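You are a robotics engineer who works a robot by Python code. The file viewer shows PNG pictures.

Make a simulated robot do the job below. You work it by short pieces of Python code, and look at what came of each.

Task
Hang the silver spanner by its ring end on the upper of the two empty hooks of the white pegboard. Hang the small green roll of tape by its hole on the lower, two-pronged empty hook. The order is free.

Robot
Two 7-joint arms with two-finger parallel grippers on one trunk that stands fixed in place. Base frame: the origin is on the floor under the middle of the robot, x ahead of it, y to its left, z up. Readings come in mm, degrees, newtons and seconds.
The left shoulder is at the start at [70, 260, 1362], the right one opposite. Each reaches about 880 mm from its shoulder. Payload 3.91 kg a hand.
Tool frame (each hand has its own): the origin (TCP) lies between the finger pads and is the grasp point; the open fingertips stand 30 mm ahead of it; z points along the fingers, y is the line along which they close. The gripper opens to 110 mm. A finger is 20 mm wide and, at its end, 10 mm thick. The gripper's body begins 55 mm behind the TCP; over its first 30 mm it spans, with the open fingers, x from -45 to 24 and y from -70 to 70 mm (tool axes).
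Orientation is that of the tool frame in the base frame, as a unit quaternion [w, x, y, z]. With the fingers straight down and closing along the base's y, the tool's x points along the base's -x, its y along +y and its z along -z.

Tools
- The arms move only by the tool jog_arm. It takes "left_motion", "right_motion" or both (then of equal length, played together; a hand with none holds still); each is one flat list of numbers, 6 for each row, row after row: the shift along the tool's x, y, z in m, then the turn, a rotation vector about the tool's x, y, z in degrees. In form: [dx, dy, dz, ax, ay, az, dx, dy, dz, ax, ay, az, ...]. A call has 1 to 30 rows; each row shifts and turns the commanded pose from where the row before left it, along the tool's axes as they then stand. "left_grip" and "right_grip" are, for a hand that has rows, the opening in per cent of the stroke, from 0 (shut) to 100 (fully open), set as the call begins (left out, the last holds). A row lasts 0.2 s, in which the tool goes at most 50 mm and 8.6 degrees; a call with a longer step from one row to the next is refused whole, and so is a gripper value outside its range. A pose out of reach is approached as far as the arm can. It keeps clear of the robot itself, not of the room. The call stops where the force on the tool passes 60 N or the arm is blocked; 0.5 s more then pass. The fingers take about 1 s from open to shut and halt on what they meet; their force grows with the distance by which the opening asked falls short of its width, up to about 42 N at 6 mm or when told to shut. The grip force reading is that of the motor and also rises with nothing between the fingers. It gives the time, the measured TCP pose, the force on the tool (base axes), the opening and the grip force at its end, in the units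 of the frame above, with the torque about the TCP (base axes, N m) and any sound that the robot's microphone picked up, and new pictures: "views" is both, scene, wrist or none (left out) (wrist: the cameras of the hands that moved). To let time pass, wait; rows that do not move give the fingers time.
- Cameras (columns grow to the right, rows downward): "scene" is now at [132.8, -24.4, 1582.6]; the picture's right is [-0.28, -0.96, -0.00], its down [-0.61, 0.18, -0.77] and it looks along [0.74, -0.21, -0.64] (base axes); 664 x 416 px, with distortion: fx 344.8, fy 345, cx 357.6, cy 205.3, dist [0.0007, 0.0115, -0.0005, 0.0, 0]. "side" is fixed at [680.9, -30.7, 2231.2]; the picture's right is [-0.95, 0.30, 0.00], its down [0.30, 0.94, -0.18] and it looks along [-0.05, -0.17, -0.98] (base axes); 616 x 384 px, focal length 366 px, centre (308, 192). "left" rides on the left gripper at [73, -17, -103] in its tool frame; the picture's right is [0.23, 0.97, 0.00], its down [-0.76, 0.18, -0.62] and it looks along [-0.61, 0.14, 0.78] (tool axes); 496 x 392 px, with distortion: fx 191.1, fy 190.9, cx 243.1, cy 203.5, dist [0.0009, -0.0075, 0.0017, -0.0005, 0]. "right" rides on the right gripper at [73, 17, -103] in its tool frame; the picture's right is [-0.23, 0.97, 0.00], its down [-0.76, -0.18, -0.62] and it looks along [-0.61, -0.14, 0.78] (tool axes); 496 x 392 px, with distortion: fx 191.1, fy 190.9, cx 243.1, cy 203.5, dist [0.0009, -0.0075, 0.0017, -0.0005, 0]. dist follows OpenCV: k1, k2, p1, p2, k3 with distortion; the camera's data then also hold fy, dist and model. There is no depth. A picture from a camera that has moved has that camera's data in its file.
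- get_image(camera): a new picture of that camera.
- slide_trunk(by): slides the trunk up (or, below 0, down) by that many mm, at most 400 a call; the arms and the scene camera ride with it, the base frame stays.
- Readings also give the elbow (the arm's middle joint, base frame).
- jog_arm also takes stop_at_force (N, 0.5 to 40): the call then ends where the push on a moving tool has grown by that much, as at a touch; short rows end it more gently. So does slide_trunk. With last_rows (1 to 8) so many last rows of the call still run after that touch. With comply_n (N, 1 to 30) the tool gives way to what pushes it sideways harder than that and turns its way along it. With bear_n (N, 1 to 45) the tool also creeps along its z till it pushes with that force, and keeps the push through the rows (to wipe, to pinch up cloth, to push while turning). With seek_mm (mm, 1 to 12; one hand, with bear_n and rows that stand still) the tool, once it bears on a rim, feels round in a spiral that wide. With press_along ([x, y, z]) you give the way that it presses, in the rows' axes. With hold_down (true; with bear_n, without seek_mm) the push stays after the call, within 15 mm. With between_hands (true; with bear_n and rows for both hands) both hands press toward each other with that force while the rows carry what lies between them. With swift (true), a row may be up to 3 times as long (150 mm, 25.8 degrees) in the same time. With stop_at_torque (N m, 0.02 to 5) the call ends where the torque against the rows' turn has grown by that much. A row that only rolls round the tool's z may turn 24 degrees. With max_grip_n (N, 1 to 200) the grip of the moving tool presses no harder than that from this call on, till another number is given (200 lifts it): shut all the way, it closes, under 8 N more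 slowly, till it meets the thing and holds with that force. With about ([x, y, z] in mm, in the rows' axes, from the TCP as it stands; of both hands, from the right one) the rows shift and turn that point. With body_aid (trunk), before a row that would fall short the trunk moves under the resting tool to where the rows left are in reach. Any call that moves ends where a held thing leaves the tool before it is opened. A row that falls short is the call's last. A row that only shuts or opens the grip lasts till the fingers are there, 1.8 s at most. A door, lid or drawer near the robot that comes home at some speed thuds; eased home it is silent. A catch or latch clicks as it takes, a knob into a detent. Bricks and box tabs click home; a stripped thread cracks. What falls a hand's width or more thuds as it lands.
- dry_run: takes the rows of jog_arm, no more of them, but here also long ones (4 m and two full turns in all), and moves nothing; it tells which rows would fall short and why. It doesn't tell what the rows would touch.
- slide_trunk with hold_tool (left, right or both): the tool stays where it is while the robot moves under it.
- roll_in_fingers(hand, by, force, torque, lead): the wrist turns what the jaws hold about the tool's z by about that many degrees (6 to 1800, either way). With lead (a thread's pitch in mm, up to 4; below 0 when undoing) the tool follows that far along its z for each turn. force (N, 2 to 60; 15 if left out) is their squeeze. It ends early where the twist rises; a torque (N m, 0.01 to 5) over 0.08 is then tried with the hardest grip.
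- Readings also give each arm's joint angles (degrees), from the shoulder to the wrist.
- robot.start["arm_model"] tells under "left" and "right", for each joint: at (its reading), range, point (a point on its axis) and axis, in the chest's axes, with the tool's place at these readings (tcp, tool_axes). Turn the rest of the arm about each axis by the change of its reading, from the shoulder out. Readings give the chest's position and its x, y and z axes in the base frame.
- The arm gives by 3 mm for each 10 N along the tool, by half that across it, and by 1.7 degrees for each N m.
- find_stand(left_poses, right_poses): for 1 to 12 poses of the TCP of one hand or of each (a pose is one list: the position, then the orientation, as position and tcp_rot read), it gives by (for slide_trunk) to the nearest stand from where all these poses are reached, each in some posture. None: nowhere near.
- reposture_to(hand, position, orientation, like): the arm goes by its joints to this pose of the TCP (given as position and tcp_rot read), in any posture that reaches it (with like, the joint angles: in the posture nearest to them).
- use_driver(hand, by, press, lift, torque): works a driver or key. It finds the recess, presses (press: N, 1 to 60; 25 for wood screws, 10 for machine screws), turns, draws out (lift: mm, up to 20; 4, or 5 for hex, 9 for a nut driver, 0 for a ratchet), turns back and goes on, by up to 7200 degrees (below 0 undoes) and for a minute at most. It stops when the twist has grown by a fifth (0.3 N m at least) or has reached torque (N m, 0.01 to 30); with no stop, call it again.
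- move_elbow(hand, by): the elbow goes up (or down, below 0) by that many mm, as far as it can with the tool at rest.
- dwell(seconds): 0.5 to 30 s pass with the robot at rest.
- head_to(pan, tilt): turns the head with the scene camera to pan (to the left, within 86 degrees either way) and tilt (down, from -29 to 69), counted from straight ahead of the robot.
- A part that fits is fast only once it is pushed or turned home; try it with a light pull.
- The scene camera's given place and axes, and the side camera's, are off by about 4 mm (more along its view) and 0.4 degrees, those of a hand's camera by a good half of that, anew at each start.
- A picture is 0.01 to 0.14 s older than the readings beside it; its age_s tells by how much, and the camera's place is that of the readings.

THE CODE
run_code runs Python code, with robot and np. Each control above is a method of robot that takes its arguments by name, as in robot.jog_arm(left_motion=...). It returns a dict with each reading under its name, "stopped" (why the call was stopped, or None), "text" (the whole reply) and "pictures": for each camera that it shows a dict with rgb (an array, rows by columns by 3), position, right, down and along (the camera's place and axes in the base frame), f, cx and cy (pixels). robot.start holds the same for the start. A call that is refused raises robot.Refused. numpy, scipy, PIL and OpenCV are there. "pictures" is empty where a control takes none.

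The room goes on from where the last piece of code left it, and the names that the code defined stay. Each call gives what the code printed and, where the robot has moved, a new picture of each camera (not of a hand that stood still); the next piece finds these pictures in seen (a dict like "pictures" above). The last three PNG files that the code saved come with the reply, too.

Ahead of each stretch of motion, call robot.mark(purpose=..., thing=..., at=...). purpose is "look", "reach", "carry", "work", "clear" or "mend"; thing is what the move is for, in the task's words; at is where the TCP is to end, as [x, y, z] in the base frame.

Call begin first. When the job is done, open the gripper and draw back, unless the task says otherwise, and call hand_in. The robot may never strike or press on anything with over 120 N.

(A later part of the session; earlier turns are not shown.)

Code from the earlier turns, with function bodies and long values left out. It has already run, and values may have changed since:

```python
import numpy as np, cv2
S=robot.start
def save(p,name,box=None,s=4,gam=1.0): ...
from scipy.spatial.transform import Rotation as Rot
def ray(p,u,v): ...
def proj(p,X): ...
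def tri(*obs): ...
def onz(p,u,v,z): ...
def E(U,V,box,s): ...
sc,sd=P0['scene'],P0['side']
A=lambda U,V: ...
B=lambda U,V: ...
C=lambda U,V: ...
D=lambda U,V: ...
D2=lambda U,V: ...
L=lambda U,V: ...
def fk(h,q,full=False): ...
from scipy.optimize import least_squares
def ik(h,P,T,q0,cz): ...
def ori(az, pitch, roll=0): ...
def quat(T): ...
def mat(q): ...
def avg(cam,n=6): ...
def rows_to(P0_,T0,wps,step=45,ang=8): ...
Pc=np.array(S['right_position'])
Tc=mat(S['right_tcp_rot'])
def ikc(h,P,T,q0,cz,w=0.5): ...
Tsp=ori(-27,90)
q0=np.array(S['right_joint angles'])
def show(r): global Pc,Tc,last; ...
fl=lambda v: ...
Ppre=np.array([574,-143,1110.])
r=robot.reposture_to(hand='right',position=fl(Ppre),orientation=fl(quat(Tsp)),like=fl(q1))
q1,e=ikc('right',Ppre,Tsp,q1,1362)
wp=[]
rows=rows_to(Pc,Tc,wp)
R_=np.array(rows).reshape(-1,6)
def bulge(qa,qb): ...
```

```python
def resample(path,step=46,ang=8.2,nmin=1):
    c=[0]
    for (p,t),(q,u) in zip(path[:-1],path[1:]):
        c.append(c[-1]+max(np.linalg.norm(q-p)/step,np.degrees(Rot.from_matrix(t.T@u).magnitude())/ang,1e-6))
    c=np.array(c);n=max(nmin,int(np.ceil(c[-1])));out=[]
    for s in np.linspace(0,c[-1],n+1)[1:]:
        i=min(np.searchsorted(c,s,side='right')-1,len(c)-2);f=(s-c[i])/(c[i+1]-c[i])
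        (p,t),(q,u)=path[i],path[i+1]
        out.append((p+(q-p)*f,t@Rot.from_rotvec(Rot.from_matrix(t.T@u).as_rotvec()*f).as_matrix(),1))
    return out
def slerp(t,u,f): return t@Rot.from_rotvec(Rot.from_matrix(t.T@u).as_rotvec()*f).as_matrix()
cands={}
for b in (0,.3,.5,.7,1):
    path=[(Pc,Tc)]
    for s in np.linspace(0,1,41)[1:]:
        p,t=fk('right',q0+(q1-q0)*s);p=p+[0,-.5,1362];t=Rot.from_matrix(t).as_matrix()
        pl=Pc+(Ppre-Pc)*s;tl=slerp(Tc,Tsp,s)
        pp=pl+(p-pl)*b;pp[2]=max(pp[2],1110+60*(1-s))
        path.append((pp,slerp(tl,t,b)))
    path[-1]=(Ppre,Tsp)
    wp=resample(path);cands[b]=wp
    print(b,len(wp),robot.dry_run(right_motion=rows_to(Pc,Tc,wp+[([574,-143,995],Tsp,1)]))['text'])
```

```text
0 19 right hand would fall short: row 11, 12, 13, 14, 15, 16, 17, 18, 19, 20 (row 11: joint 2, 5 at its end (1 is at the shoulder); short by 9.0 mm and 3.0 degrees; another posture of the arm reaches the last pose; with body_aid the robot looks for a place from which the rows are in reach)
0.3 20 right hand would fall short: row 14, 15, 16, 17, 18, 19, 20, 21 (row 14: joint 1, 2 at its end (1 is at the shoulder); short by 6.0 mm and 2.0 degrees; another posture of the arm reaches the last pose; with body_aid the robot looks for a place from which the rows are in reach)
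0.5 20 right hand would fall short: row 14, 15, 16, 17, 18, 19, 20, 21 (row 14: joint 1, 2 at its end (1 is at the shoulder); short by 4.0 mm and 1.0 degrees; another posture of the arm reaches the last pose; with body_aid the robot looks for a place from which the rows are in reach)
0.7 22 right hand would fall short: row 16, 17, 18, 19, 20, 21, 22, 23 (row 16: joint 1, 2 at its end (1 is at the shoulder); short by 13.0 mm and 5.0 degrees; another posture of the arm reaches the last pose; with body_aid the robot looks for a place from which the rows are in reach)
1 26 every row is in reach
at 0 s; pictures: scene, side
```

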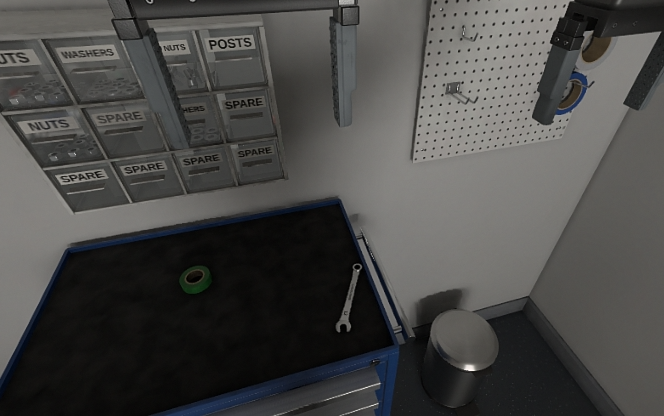

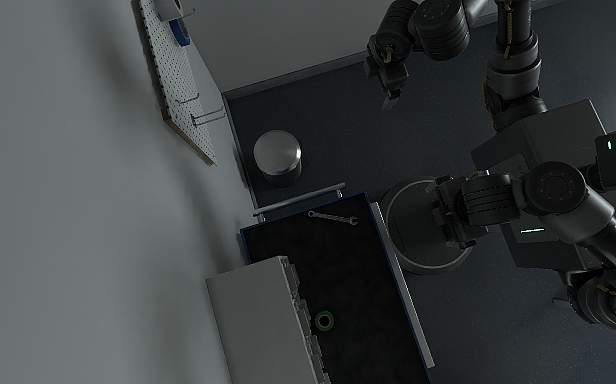

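```python
Ppre2=np.array([574,-143,1068.])
robot.mark(purpose='reach',thing='silver spanner',at=fl(Ppre2))
r=robot.jog_arm(right_motion=rows_to(Pc,Tc,cands[1]+[(Ppre2,Tsp,2)]),right_grip=30);show(r)
Pcmd,Tcmd=Ppre2,Tsp
print(r['text'])
```

```text
stopped None t 6.2
  right_position [574.4, -142.3, 1069.4]
  right_tcp_rot [0.001, 0.972, -0.236, 0.001]
  right_contact_force [0.7, 0.2, 0.8]
  right_torque [-0.02, 0.02, -0.02]
  right_gripper_width 33.0
  right_grip_force 0.0
  right_joint angles [100.7, 13.4, -117.0, 84.2, -66.7, 12.7, 8.2]
  chest position [0.2, -0.1, 1361.9]
time: 6.2
left_position: [386.6, -25.5, 1484.9]
left_tcp_rot: [0.0, 0.0, 1.0, -0.001]
left_contact_force: [-0.3, 0.4, -0.4]
left_torque: [0.02, 0.0, 0.01]
left_gripper_width: 110.0
left_grip_force: 0.1
left_joint angles: [160.4, -5.9, -116.5, 86.2, -56.1, 71.9, -172.1]
left_elbow: [207.3, 193.7, 1712.6]
right_position: [574.4, -142.3, 1069.4]
right_tcp_rot: [0.001, 0.972, -0.236, 0.001]
right_contact_force: [0.7, 0.2, 0.8]
right_torque: [-0.02, 0.02, -0.02]
right_gripper_width: 33.0
right_grip_force: 0.0
right_joint angles: [100.7, 13.4, -117.0, 84.2, -66.7, 12.7, 8.2]
right_elbow: [440.4, -321.1, 1418.7]
right joints allow a turn about the tool's z of: [170.0, -190.0]
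trunk travel left (down, up): [-872.0, 68.0]
chest position: [0.2, -0.1, 1361.9]
chest axes: [[1.0, -0.0001, -0.0003], [0.0001, 1.0, -0.0001], [0.0003, 0.0001, 1.0]]
head pan, tilt: [-16.2, 39.8]
at 6 s; pictures: scene, right, side
```

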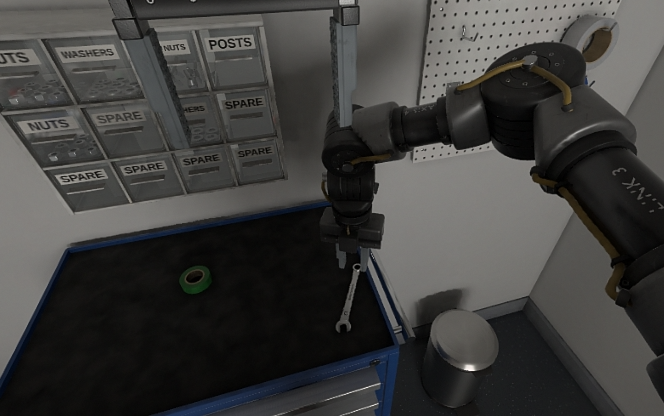

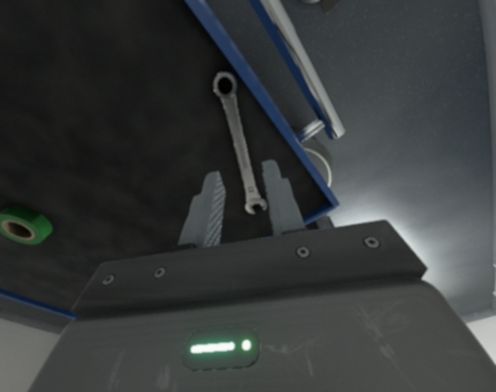

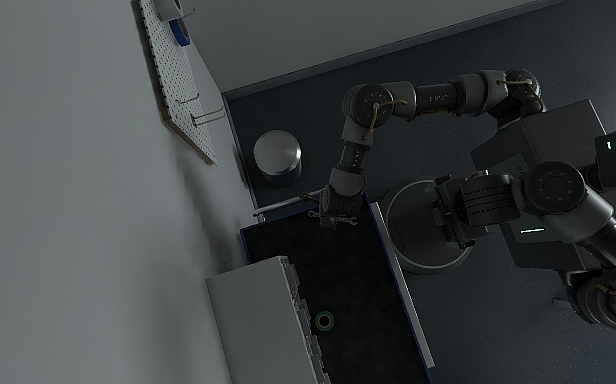

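```python
h1=avg('right',4);sc2=avg('scene',4)
save(h1,'a.png',(170,55,320,235),6,0.8)
save(sc2,'b.png',(315,230,395,345),9,0.7)
save(h1,'c.png',(0,190,80,260),10,0.7)
```

```text
at 6 s; pictures: a.png, b.png, c.png
```

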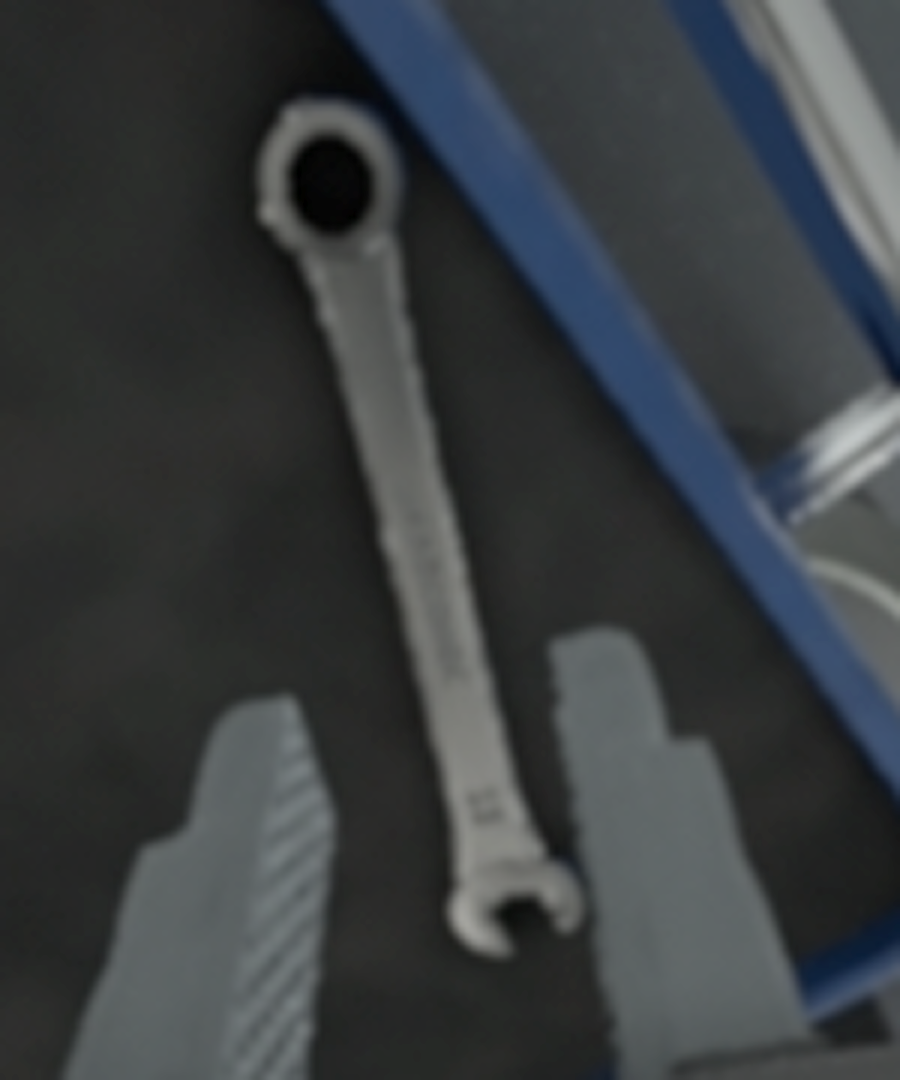

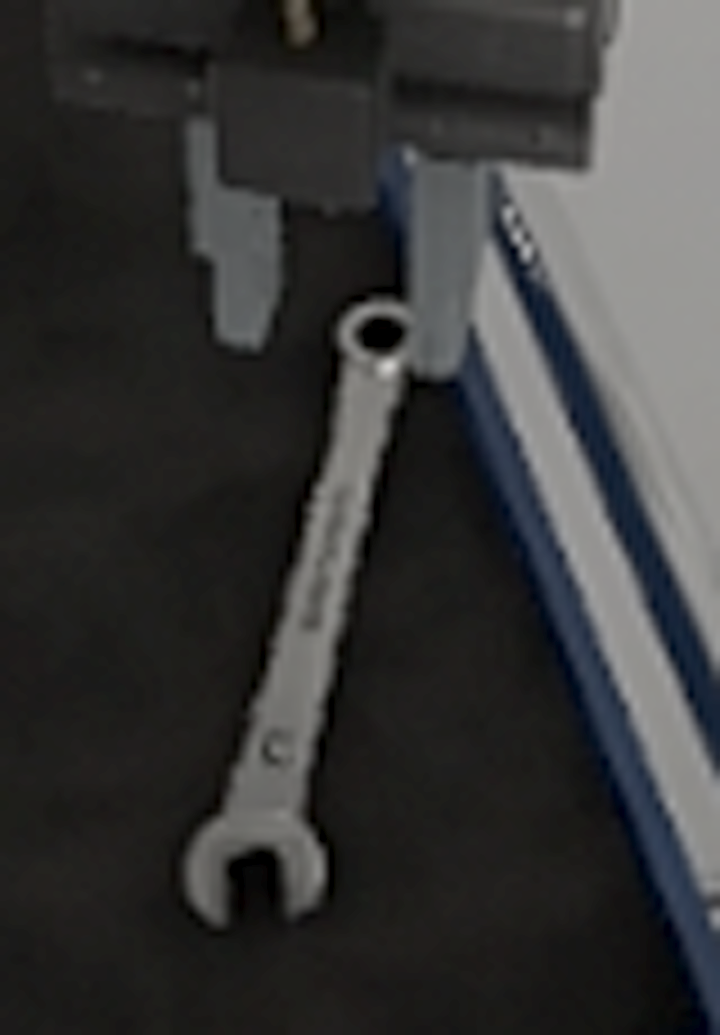

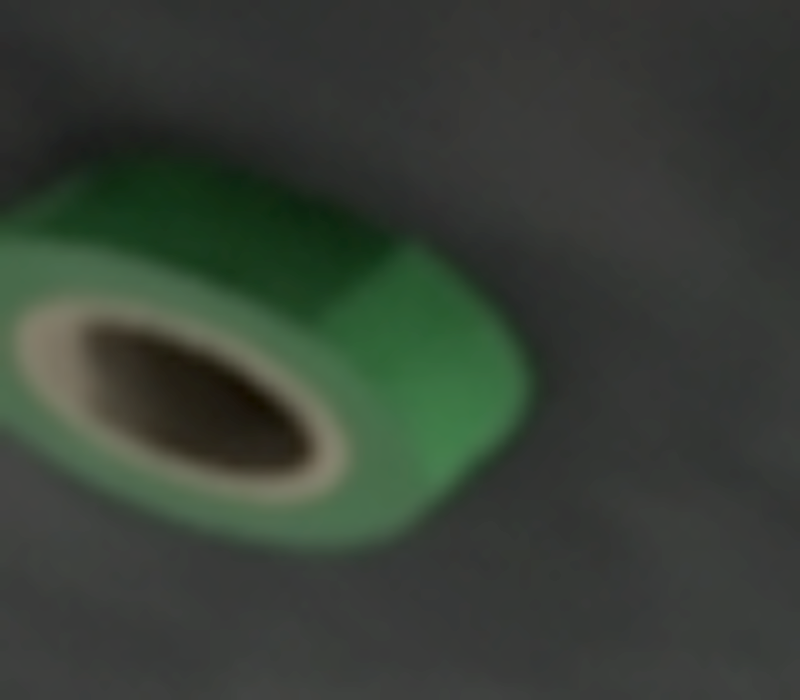

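```python
H=lambda U,V:(h1,*E(U,V,(170,55),6)); C2=lambda U,V:(sc2,*E(U,V,(315,230),9)); HT=lambda U,V:(h1,*E(U,V,(0,190),10))
print('ring',tri(H(331,184),C2(380,333)),tri(H(331,184),L(113,384)),tri(H(331,184),C2(380,333),L(113,384),D(211,187)))
print('root',tri(H(515,897),C2(257,846),L(281,147),D(627,256)),tri(H(515,897),C2(257,846)))
print('tape',tri(HT(188,400),C(180,187),D2(343,296),L(750,634)))
for z in (966,971):
  print(z)
  for a,b in [((258,184),(403,175)),((288,186),(375,180)),((302,265),(398,250)),((350,420),(432,400)),((385,545),(462,530)),((425,710),(500,695)),((455,865),(542,850)),((448,915),(585,900))]:
    p,q=onz(*H(*a),z),onz(*H(*b),z);print('  ',(p+q)/2,Tc.T@(p-Pc),Tc.T@(q-Pc))
toH=lambda X:(proj(h1,X)-[170,55]+.5)*6-.5
print(toH([Pc+Tc@np.array(v) for v in [(10,-16.5,30),(10,16.5,30),(-10,-16.5,30)]]))
print((proj(sc2,[Pc+Tc@np.array(v) for v in [(-10,-21.5,30),(-10,21.5,30)]])-[315,230]+.5)*9)
print('rim',onz(*H(600,335),965),onz(*H(700,370),980))
```

```text
ring (array([ 625.3, -164.6,  974.7]), [1.0, 1.0]) (array([ 624.5, -167. ,  981.6]), [2.8, 2.8]) (array([ 625.9, -167.6,  975.7]), [3.8, 2.6, 2.9, 3.4])
root (array([ 498.6, -102.7,  970.8]), [3.6, 2.4, 2.3, 3.1]) (array([498.9, -99.8, 969. ]), [1.1, 1.1])
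tape (array([691.5, 180.1, 981.5]), [0.2, 2.9, 1.2, 1.8])
966
   [ 625.9 -162.8  966. ] [ 56.9 -16.4 103.5] [ 53.    5.4 103.5]
   [ 625.4 -162.6  966. ] [ 55.6 -12.1 103.5] [ 53.3   1.1 103.5]
   [ 616.2 -157.8  966. ] [ 44.7 -13.2 103.5] [ 43.3   2.1 103.5]
   [ 594.8 -147.2  966. ] [ 20.1 -12.4 103.4] [ 20.1   2.1 103.5]
   [ 574.3 -136.7  966. ] [ -2.6 -12.2 103.4] [ -3.1   2.1 103.4]
   [ 543.5 -120.3  966. ] [-37.7 -13.2 103.3] [-37.8   2.2 103.3]
   [ 508.5 -101.5  966. ] [-77.4 -16.  103.2] [-77.7   3.6 103.2]
   [494.6 -95.6 966. ] [-91.1 -20.8 103.1] [-94.   10.7 103.2]
971
   [ 626.  -163.5  971. ] [ 57.3 -15.6  98.5] [53.5  5.7 98.5]
   [ 625.6 -163.3  971. ] [ 56.  -11.4  98.5] [53.8  1.5 98.5]
   [ 616.6 -158.6  971. ] [ 45.5 -12.5  98.5] [44.1  2.5 98.5]
   [ 595.7 -148.2  971. ] [ 21.5 -11.7  98.4] [21.4  2.4 98.5]
   [ 575.8 -138.   971. ] [ -0.7 -11.6  98.4] [-1.2  2.4 98.4]
   [ 545.7 -122.   971. ] [-34.9 -12.5  98.3] [-35.1   2.5  98.3]
   [ 511.5 -103.6  971. ] [-73.7 -15.2  98.2] [-74.    3.9  98.2]
   [498.  -97.9 971. ] [-87.1 -19.9  98.2] [-89.9  10.8  98.2]
[[306.  681.2]
 [562.6 626.3]
 [349.5 807.8]]
[[241.  354.8]
 [430.  383.7]]
rim [ 581.  -181.2  965. ] [ 570.6 -190.8  980. ]
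at 6 s; pictures: none, as the robot has not moved
```

```python
def go(wps,**kw):
    r=robot.jog_arm(right_motion=rows_to(Pc,Tc,wps),**kw);show(r);return r
G=Pc+Tc@np.array([-1,-2.8,0]);G[2]=996
robot.mark(purpose='reach',thing='silver spanner',at=fl(G))
go([([G[0],G[1],1005],Tsp,3)])
rows=[0,0,.0015,0,0,0]*11+[0,0,-.001,0,0,0]
r=robot.jog_arm(right_motion=rows,stop_at_force=3,last_rows=1);show(r)
```

```text
stopped None t 7.2
  right_position [575.5, -139.5, 1002.9]
  right_tcp_rot [0.001, 0.973, -0.233, 0.0]
  right_contact_force [-0.3, -0.2, -0.2]
  right_torque [-0.02, -0.03, 0.01]
  right_gripper_width 33.0
  right_grip_force 0.0
  right_joint angles [93.6, 11.7, -119.1, 79.1, -62.7, 8.7, 5.5]
  chest position [0.2, -0.7, 1361.9]
stopped stopped in row 12 (right hand): the force on the tool changed by as much as was asked; the commanded pose now lies on the row's line, as far along as the tool got t 10.2
  right_position [575.0, -141.7, 990.7]
  right_tcp_rot [0.0, 0.973, -0.233, 0.0]
  right_contact_force [0.4, 0.0, -0.8]
  right_torque [-0.01, -0.03, -0.01]
  right_gripper_width 33.0
  right_grip_force 0.0
  right_joint angles [92.2, 11.5, -119.5, 78.2, -61.9, 7.8, 4.9]
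  chest position [0.1, -0.4, 1361.8]
at 10 s; pictures: scene, right, side
```

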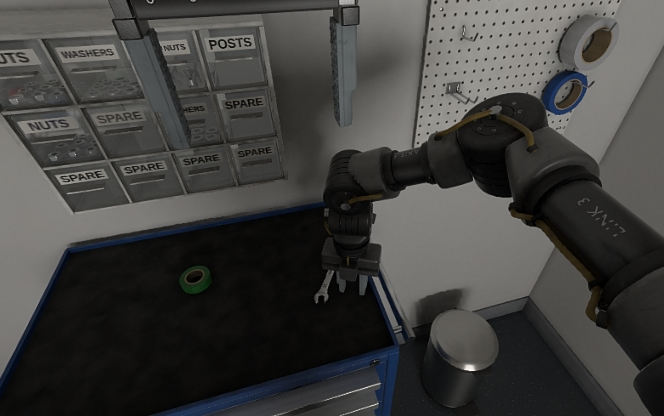

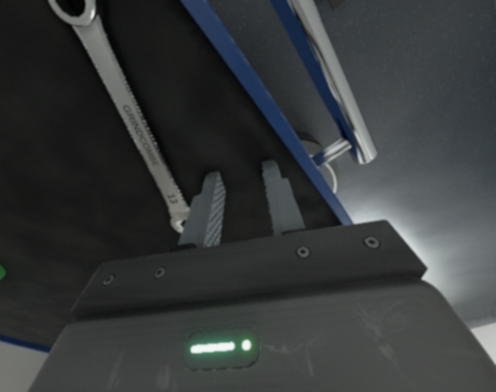

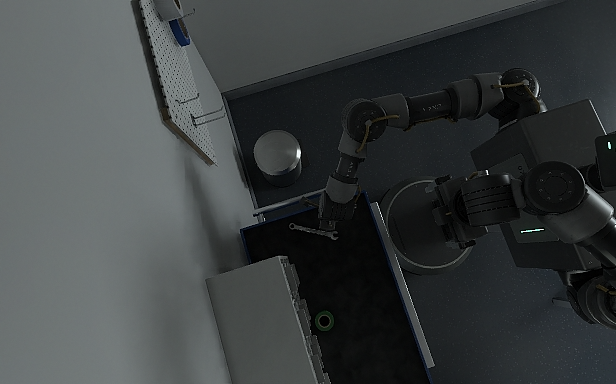

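```python
print(last['text'])
h2=avg('right',4);sc3=avg('scene',4);sd3=avg('side',4)
save(h2,'a.png',(30,0,310,260),4,0.8)
save(sc3,'b.png',(300,235,400,320),9,0.7)
save(sd3,'c.png',(275,200,365,250),10,0.7)
```

```text
time: 10.2
left_position: [386.4, -25.7, 1484.8]
left_tcp_rot: [0.0, 0.0, 1.0, -0.001]
left_contact_force: [0.3, -0.4, -0.8]
left_torque: [-0.01, 0.0, 0.01]
left_gripper_width: 110.0
left_grip_force: 0.1
left_joint angles: [160.4, -5.9, -116.5, 86.2, -56.1, 71.9, -172.1]
left_elbow: [207.3, 193.7, 1712.6]
right_position: [575.0, -141.7, 990.7]
right_tcp_rot: [0.0, 0.973, -0.233, 0.0]
right_contact_force: [0.4, 0.0, -0.8]
right_torque: [-0.01, -0.03, -0.01]
right_gripper_width: 33.0
right_grip_force: 0.0
right_joint angles: [92.2, 11.5, -119.5, 78.2, -61.9, 7.8, 4.9]
right_elbow: [447.4, -309.0, 1361.5]
right joints allow a turn about the tool's z of: [180.0, -190.0]
trunk travel left (down, up): [-872.0, 68.0]
chest position: [0.1, -0.4, 1361.8]
chest axes: [[1.0, 0.0, -0.0002], [0.0, 1.0, 0.0001], [0.0002, -0.0001, 1.0]]
head pan, tilt: [-16.2, 39.8]
stopped in row 12 (right hand): the force on the tool changed by as much as was asked; the commanded pose now lies on the row's line, as far along as the tool got
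at 10 s; pictures: a.png, b.png, c.png
```

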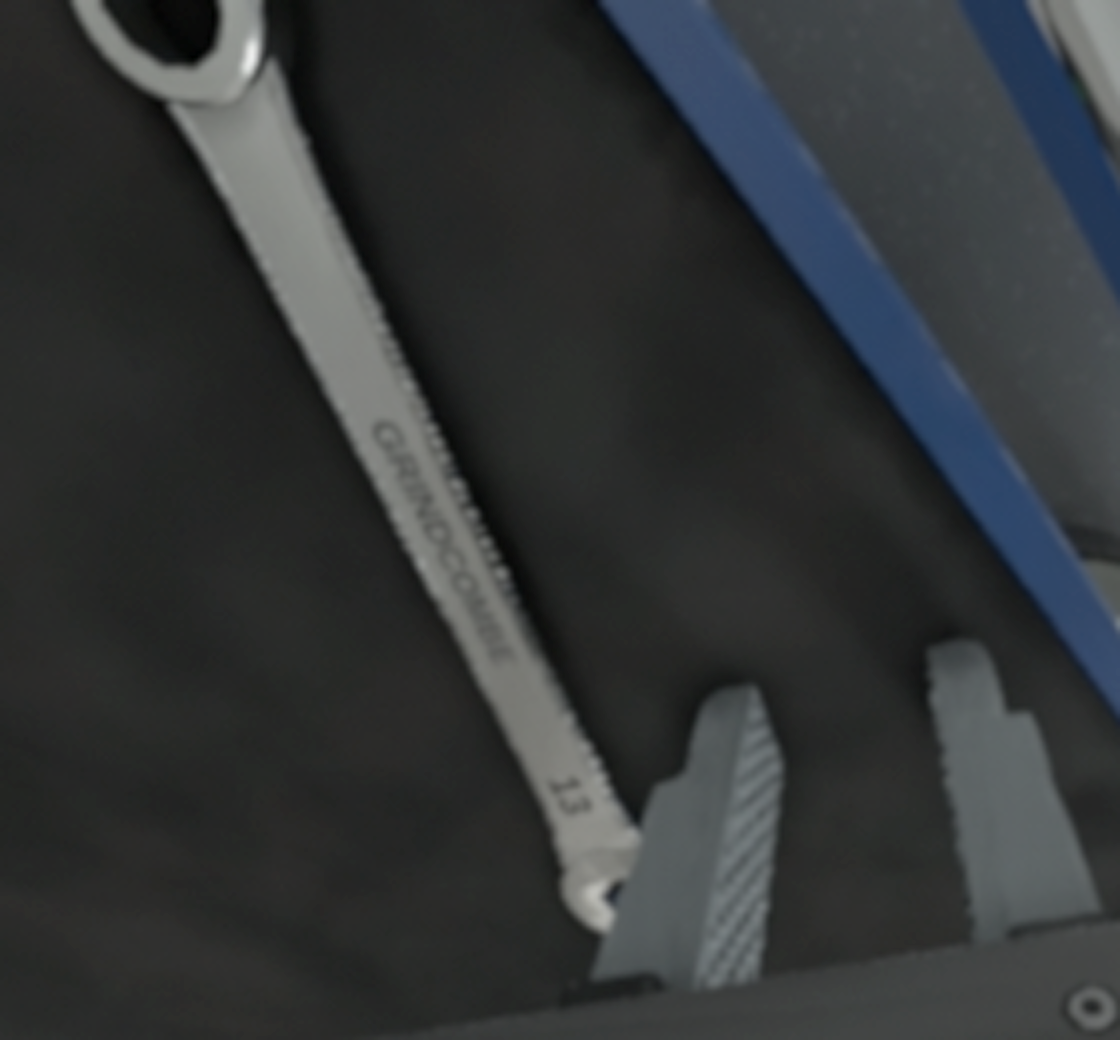

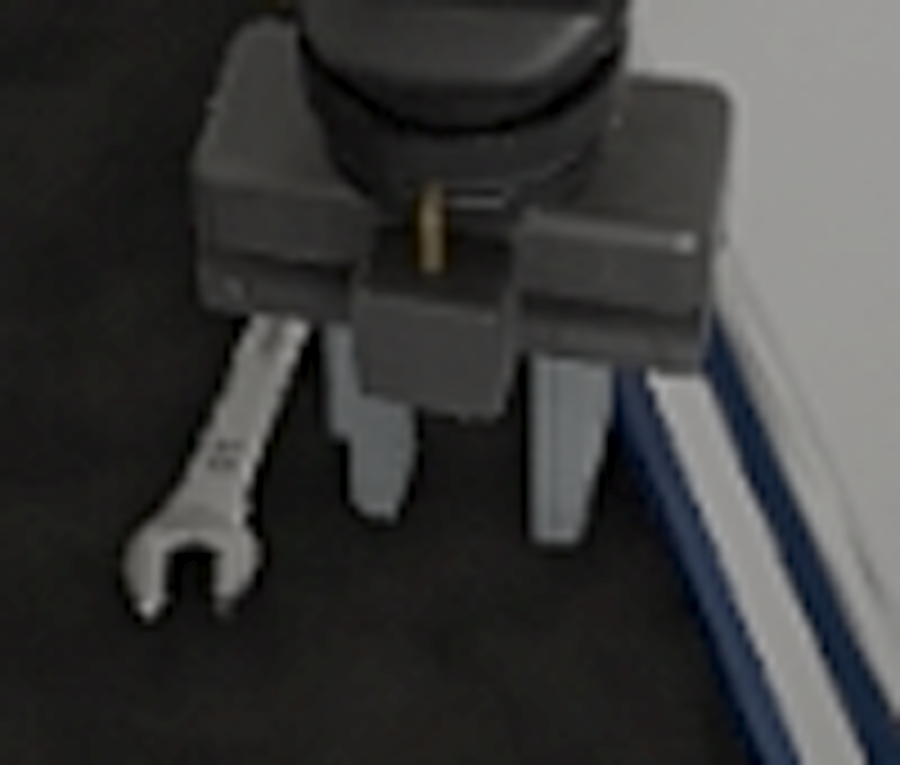

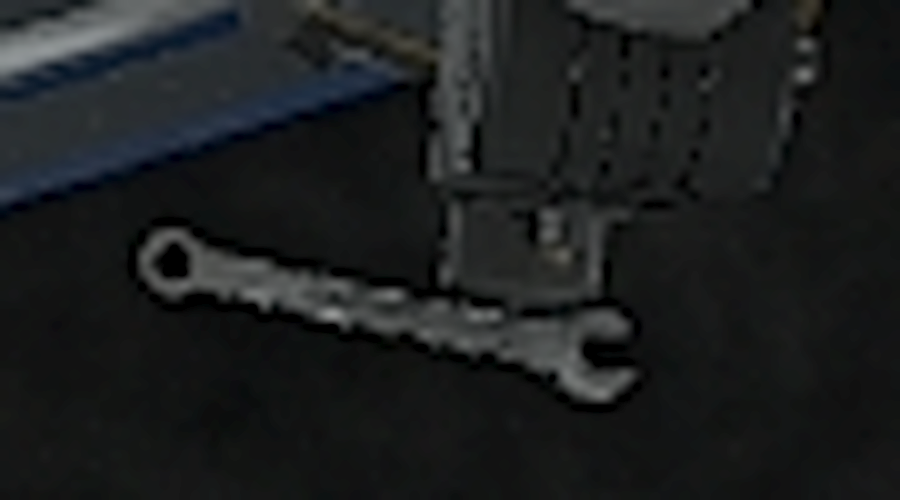

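```python
def cor(p): q=dict(p);q['cx']=p['cx']-2.3;q['cy']=p['cy']+2.0;return q
H2=lambda U,V:(cor(h2),*E(U,V,(30,0),4))
mids=[]
for a,b in [((168,105),(275,60)),((290,335),(380,305)),((410,555),(482,525)),((520,760),(585,735)),((558,860),(637,830))]:
    p,q=onz(*H2(*a),965),onz(*H2(*b),965);mids.append((p+q)/2);print((p+q)/2,Tc.T@(p-Pc),Tc.T@(q-Pc))
mids=np.array(mids);d=mids[0]-mids[3];print(np.degrees(np.arctan2(d[1],d[0])))
print('ring inner bottom',onz(*H2(180,68),968),'outer',onz(*H2(205,105),968))
a=onz(sd3,*E(173,263,(275,200),10),968);b=onz(sd3,*E(582,350,(275,200),10),967)
a0=onz(*D(211,187),968);b0=onz(*D(627,256),967)
print(a,b,a-a0,b-b0,np.degrees(np.arctan2(*(a-b)[1::-1])),np.degrees(np.arctan2(*(a0-b0)[1::-1])))
print(onz(sc3,*E(190,540,(300,235),9),967),onz(*C2(257,846),967))
print('old ring',onz(cor(h1),*E(331,184,(170,55),6),968))
```

```text
[ 692.5 -139.8  965. ] [103.8 -62.7  25.7] [103.9 -47.1  25.7]
[ 670.6 -127.   965. ] [ 78.5 -63.7  25.7] [ 78.6 -49.2  25.7]
[ 643.4 -111.7  965. ] [ 46.5 -64.8  25.7] [ 48.2 -50.7  25.7]
[607.3 -91.7 965. ] [  4.9 -66.8  25.7] [  7.4 -51.7  25.7]
[585.6 -78.3 965. ] [-21.2 -71.5  25.7] [-17.2 -51.2  25.7]
-29.480638639568234
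ring inner bottom [ 694.9 -138.6  968. ] outer [ 691.4 -137.5  968. ]
[ 701.9 -149.4  968. ] [576.6 -78.8 967. ] [75.  22.2  0. ] [79.8 26.9  0. ] -29.393132487421802 -26.863574808959928
[578.9 -72.3 967. ] [ 499.5 -101.   967. ]
old ring [ 625.2 -165.4  968. ]
at 10 s; pictures: none, as the robot has not moved
```

```python
G=np.array([652.8,-116.8,991.3]);Tsp=ori(-29.5,90)
wp=[(Pc+[3,1,20],Tc,1),(Pc+[20,6,33],Tc,1),(G+[-15,-5,33],Tsp,2),(G+[0,0,20],Tsp,1),(G+[0,0,12],Tsp,1),(G+[0,0,3],Tsp,3)]
print(robot.dry_run(right_motion=rows_to(Pc,Tc,wp))['text'])
robot.mark(purpose='mend',thing='silver spanner',at=fl(G))
go(wp)
```

```text
every row is in reach
stopped None t 12.4
  right_position [653.5, -115.1, 993.5]
  right_tcp_rot [-0.001, 0.967, -0.254, -0.002]
  right_contact_force [-0.1, 0.0, 0.0]
  right_torque [0.05, 0.03, -0.03]
  right_gripper_width 33.0
  right_grip_force 0.1
  right_joint angles [89.2, -2.6, -125.9, 44.2, -62.7, 24.3, -7.7]
  chest position [0.0, -0.7, 1361.9]
at 12 s; pictures: scene, right, side
```

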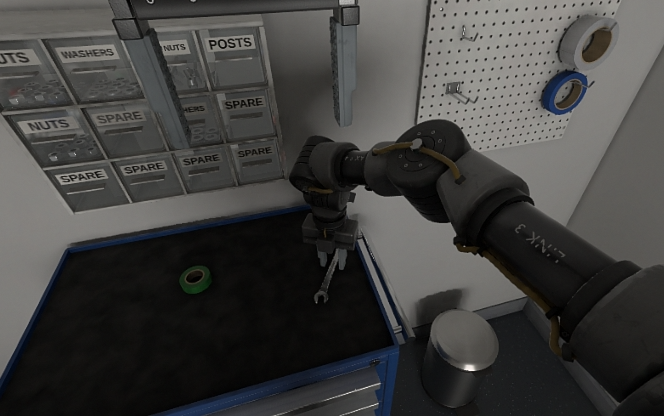

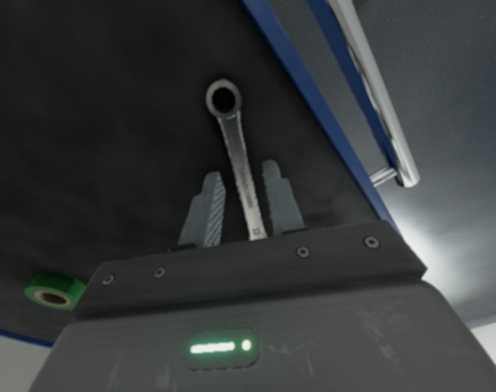

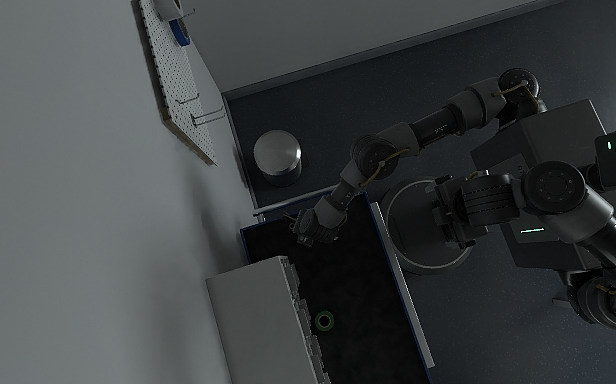

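```python
h3=seen['right']
robot.mark(purpose='reach',thing='silver spanner',at=[653,-116,990.8])
r=robot.jog_arm(right_motion=[0,0.0008,.0028,0,0,0]);show(r)
r=robot.jog_arm(right_motion=[0]*6,right_grip=0);show(r)
h4=avg('right',4)
save(h4,'a.png',(170,55,320,255),5,0.8)
```

```text
stopped None t 13.1
  right_position [651.5, -116.2, 990.7]
  right_tcp_rot [0.0, 0.967, -0.256, -0.002]
  right_contact_force [0.8, -0.2, 0.2]
  right_torque [0.03, -0.01, -0.04]
  right_gripper_width 33.0
  right_grip_force 0.0
  right_joint angles [89.0, -2.5, -125.7, 44.4, -62.6, 24.0, -7.4]
  chest position [0.0, -0.6, 1361.9]
stopped None t 13.9
  right_position [651.8, -116.1, 990.5]
  right_tcp_rot [0.0, 0.967, -0.256, -0.002]
  right_contact_force [0.1, 0.2, -0.2]
  right_torque [0.02, -0.01, 0.01]
  right_gripper_width 12.2
  right_grip_force 41.8
  right_joint angles [88.9, -2.5, -125.8, 44.2, -62.6, 24.1, -7.5]
  chest position [0.1, -0.3, 1361.9]
at 14 s; pictures: scene, right, side, a.png
```

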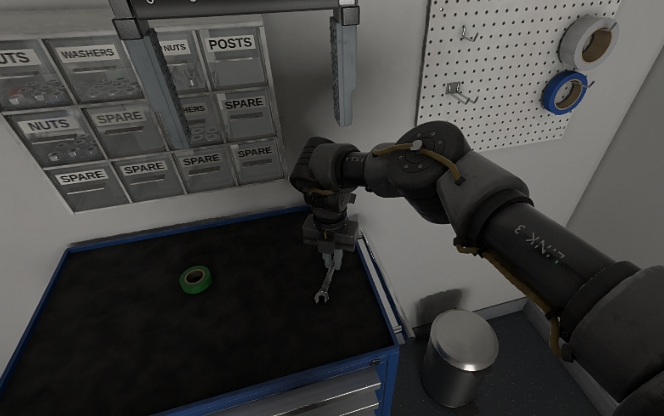

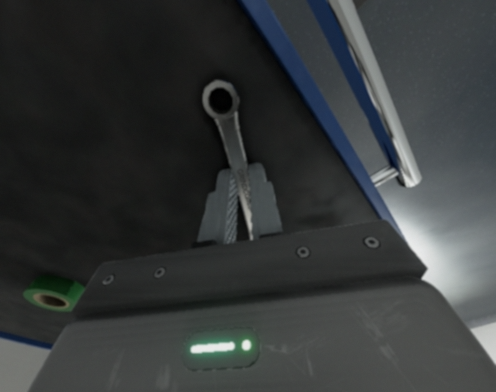

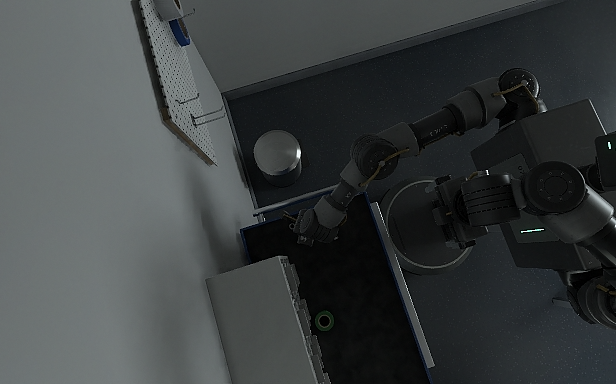

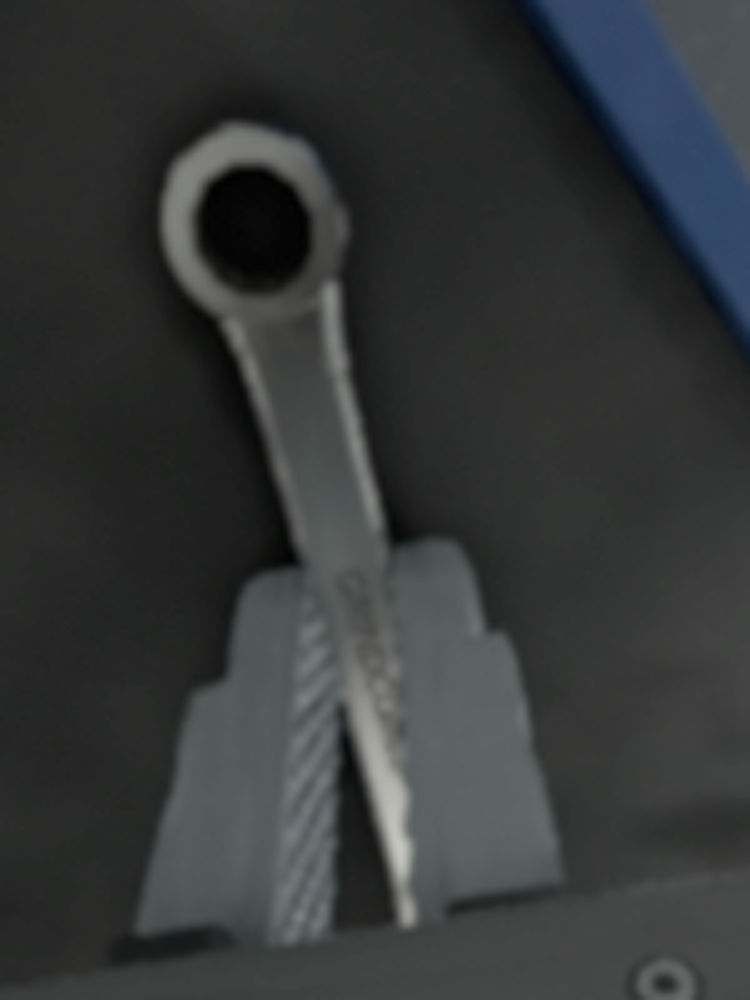

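```python
def intool(p,u,v,z,P=None,T=None):
    P=Pc if P is None else P;T=Tc if T is None else T
    o,r=ray(p,u,v);o=T.T@(o-P);r=T.T@r;return o+r*(z-o[2])/r[2]
for U in [(254,227),(196,232),(312,220),(248,164),(262,292)]: print(intool(cor(h4),*E(*U,(170,55),5),24))
ringT=intool(cor(h4),*E(254,227,(170,55),5),26)
def ringpose(X,pitch,az=0):
    T=ori(az,pitch);return (np.array(X,float)-T@ringT,T)
def bez(pts,n=40):
    pts=np.array(pts,float);out=[]
    for s in np.linspace(0,1,n):
        q=pts
        while len(q)>1:q=q[:-1]*(1-s)+q[1:]*s
        out.append(q[0])
    return out
Pe,Te=ringpose([770,-485,1415],30)
Pl=Pc+[-2,-3,35]
ps=bez([Pl,Pl+[-15,-20,90],[600,-440,1330],Pe])
path=[(p,slerp(Tc,Te,s)) for p,s in zip(ps,np.linspace(0,1,40))]
wp=[(Pc+[0,0,10],Tc,1),(Pl,Tc,1)]+resample(path,step=36,ang=6)
d=robot.dry_run(right_motion=rows_to(Pc,Tc,wp+[(*ringpose([815,-485,1400],48),1),(*ringpose([830,-485,1378],30),1),(*ringpose([860,-485,1374],3),1)]));print(len(wp),d['text'])
if 'every row' in d['text']:
    robot.mark(purpose='carry',thing='silver spanner',at=fl(Pe))
    go(wp)
```

```text
[54.8 -0.2 24. ]
[55.9 -7.1 24. ]
[54.   6.6 24. ]
[61.1  1.  24. ]
[47.7 -1.4 24. ]
18 every row is in reach
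stopped None t 18.6
  right_position [721.3, -483.8, 1380.8]
  right_tcp_rot [0.001, 0.867, 0.001, 0.499]
  right_contact_force [1.1, 0.0, 0.4]
  right_torque [-0.02, 0.02, -0.02]
  right_gripper_width 12.2
  right_grip_force 42.0
  right_joint angles [128.2, 54.8, -122.2, 83.4, -39.0, -7.2, -61.2]
  chest position [0.4, -0.9, 1361.6]
at 19 s; pictures: scene, right, side
```

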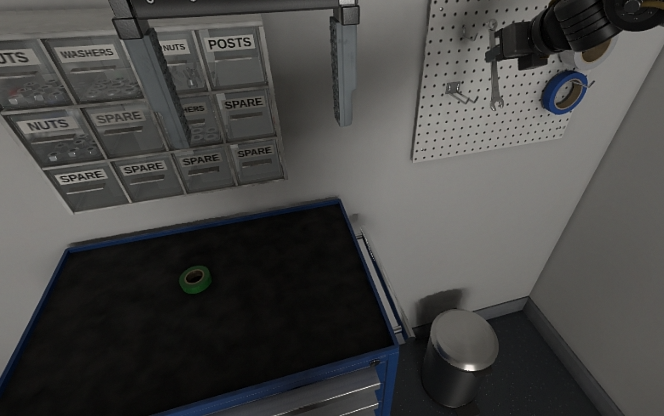

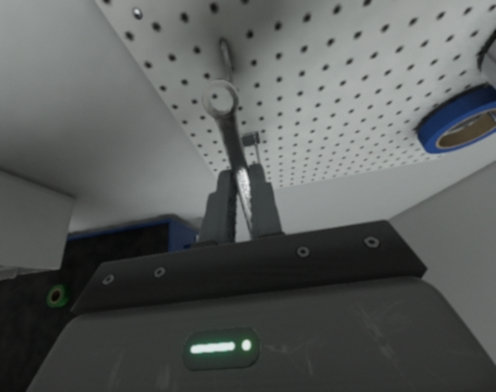

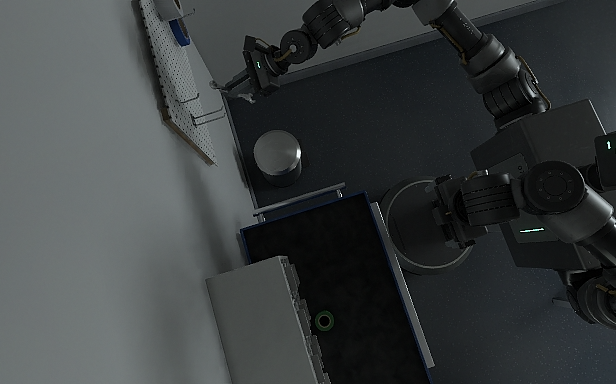

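```python
def snap():
    return dict(h=avg('right',4),sc=avg('scene',4),sd=avg('side',4),P=Pc.copy(),T=Tc.copy())
s5=snap()
save(s5['h'],'a.png',(185,25,285,175),7,1)
save(s5['sc'],'b.png',(440,10,520,120),10,1)
save(s5['sd'],'c.png',(165,65,265,135),11,0.7)
print(ringT,Pc+Tc@ringT)
```

```text
[54.5 -0.5 26. ] [ 771.2 -483.2 1414.9]
at 19 s; pictures: a.png, b.png, c.png
```

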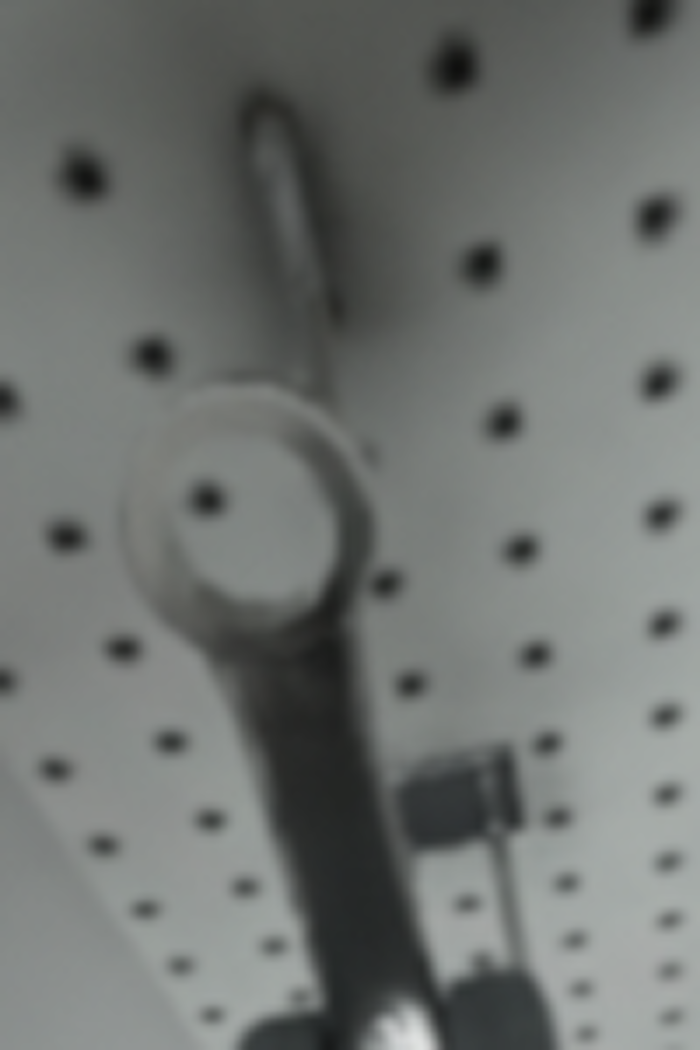

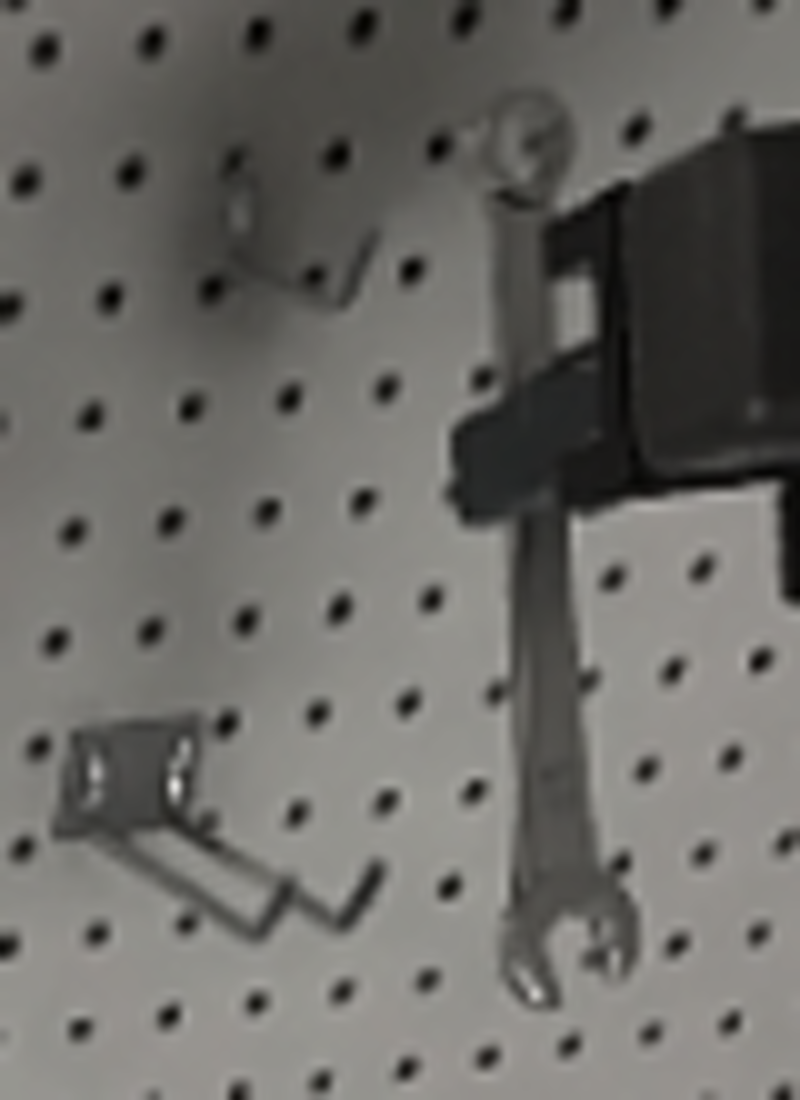

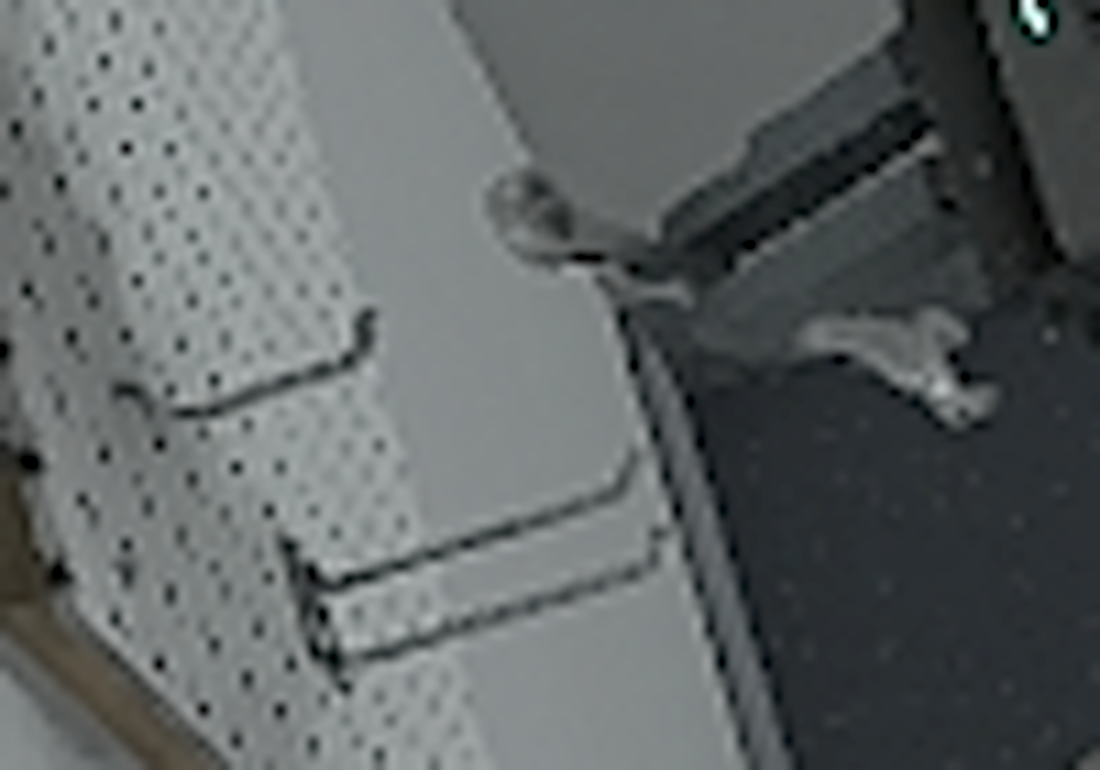

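```python
A5=lambda U,V:(s5['sc'],*E(U,V,(440,10),10)); B5=lambda U,V:(s5['sd'],*E(U,V,(165,65),11)); H5=lambda U,V:(cor(s5['h']),*E(U,V,(185,25),7))
M={}
for n,a,b in [('ring',(521,146),(528,217)),('tip',(375,233),(367,316)),('bend',(340,307),(358,357)),('root',(238,257),(172,420)),('top',(234,162),(115,392)),
 ('Rtip',(379,866),(637,456)),('Rbend',(341,927),(622,492)),('Ltip',(291,881),(662,533)),('Lbend',(257,937),(650,567)),('Rroot',(172,817),(322,587)),('Lroot',(90,827),(347,662)),('jaw',(573,912),(945,355))]:
    M[n],e=tri(A5(*a),B5(*b));print(n,M[n],e,Tc.T@(M[n]-Pc), (proj(cor(s5['h']),M[n])-[185,25]+.5)*7)
# hole grid: (col offset from hook col, row offset below hook's top peg)
hg={(-1,0):(84,175),(1,0):(455,68),(-1,1):(153,356),(1,1):(482,264),(2,1):(657,216),(-2,2):(66,537),(-1,2):(207,499),(1,2):(504,422),(2,2):(659,381),(-2,3):(123,649),(0,3):(386,583),(1,3):(521,550),(2,3):(662,514),(-3,4):(56,770),(-2,4):(170,742),(0,4):(410,685),(1,4):(536,655),(2,4):(664,624),(-3,5):(103,845),(-2,5):(211,820),(1,5):(547,744),(2,5):(666,716),(-3,6):(145,909),(-2,6):(245,888),(1,6):(557,818),(2,6):(668,794),(0,7):(467,904),(1,7):(567,883),(-3,8):(212,1015),(2,8):(670,919)}
sg={(-2,0):(25,182),(-1,0):(131,173),(1,0):(337,155),(2,0):(438,147),(-1,1):(110,298),(2,1):(412,270),(-1,2):(91,417),(0,2):(191,408),(1,2):(289,398),(2,2):(386,388),(-1,4):(55,641),(0,4):(151,631),(2,4):(340,609),(3,4):(431,599),(1,5):(226,724),(3,5):(408,703),(0,7):(96,934),(3,8):(342,992),(6,6):(646,769),(6,4):(702,569),(-2,-1):(45,50),(3,-1):(566,13)}
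def fitgrid(obs,fn,pitch=None):
    def f(x):
        pt=pitch or x[3]
        return np.concatenate([proj(fn(*uv)[0],[x[0],x[1]-c*pt,x[2]-r*pt])[0]-fn(*uv)[1:] for (c,r),uv in obs.items()])
    s=least_squares(f,[876,-485,1398,25.4]);return s.x,np.sqrt(np.mean(s.fun**2)).round(2)
print(fitgrid(hg,H5,25.4),fitgrid(hg,lambda U,V:(s5['h'],*E(U,V,(185,25),7)),25.4),fitgrid(sg,A5,25.4))
```

```text
ring [ 775.6 -484.5 1420.6] [0.2, 0.2] [61.7  0.8 27. ] [[244.1 434.8]]
tip [ 818.9 -485.7 1395.5] [0.6, 0.6] [61.7  2.  77. ] [[294.1 372.6]]
bend [ 825.9 -485.6 1379.4] [0.5, 0.5] [51.3  1.8 91.2] [[321.9 458.9]]
root [ 869.3 -484.7 1378.9] [0.4, 0.4] [ 72.7   1.  128.9] [[287.  245.5]]
top [ 876.  -484.4 1397. ] [0.4, 0.4] [ 91.7   0.7 125.6] [[242.5  66.4]]
Rtip [ 783.6 -496.4 1271.8] [0.3, 0.3] [-63.   12.3 108.6] [[ 541.6 1126.9]]
Rbend [ 791.8 -496.3 1254.2] [0.6, 0.6] [-74.1  12.2 124.6] [[ 542.9 1129.7]]
Ltip [ 783.1 -474.5 1271.2] [0.7, 0.7] [-63.7  -9.5 108.5] [[ 426.6 1152.5]]
Lbend [ 790.2 -473.8 1255.3] [0.9, 0.9] [-73.9 -10.3 122.6] [[ 432.2 1155.6]]
Rroot [ 872.4 -497.3 1249.3] [0.1, 0.1] [-37.9  13.3 196.7] [[494.  822.7]]
Lroot [ 871.4 -474.9 1249.8] [0.7, 0.7] [-37.8  -9.2 195.5] [[396.6 846.5]]
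jaw [ 701.9 -486.6 1295.7] [1.3, 1.3] [-83.3   2.5  26. ] [[ 546.4 1559.2]]
(array([ 880. , -486. , 1388.3,   25.4]), np.float64(0.34)) (array([ 876.6, -482.7, 1389. ,   25.4]), np.float64(0.2)) (array([ 877.2, -485. , 1396.1,   25.4]), np.float64(0.09))
at 19 s; pictures: none, as the robot has not moved
```

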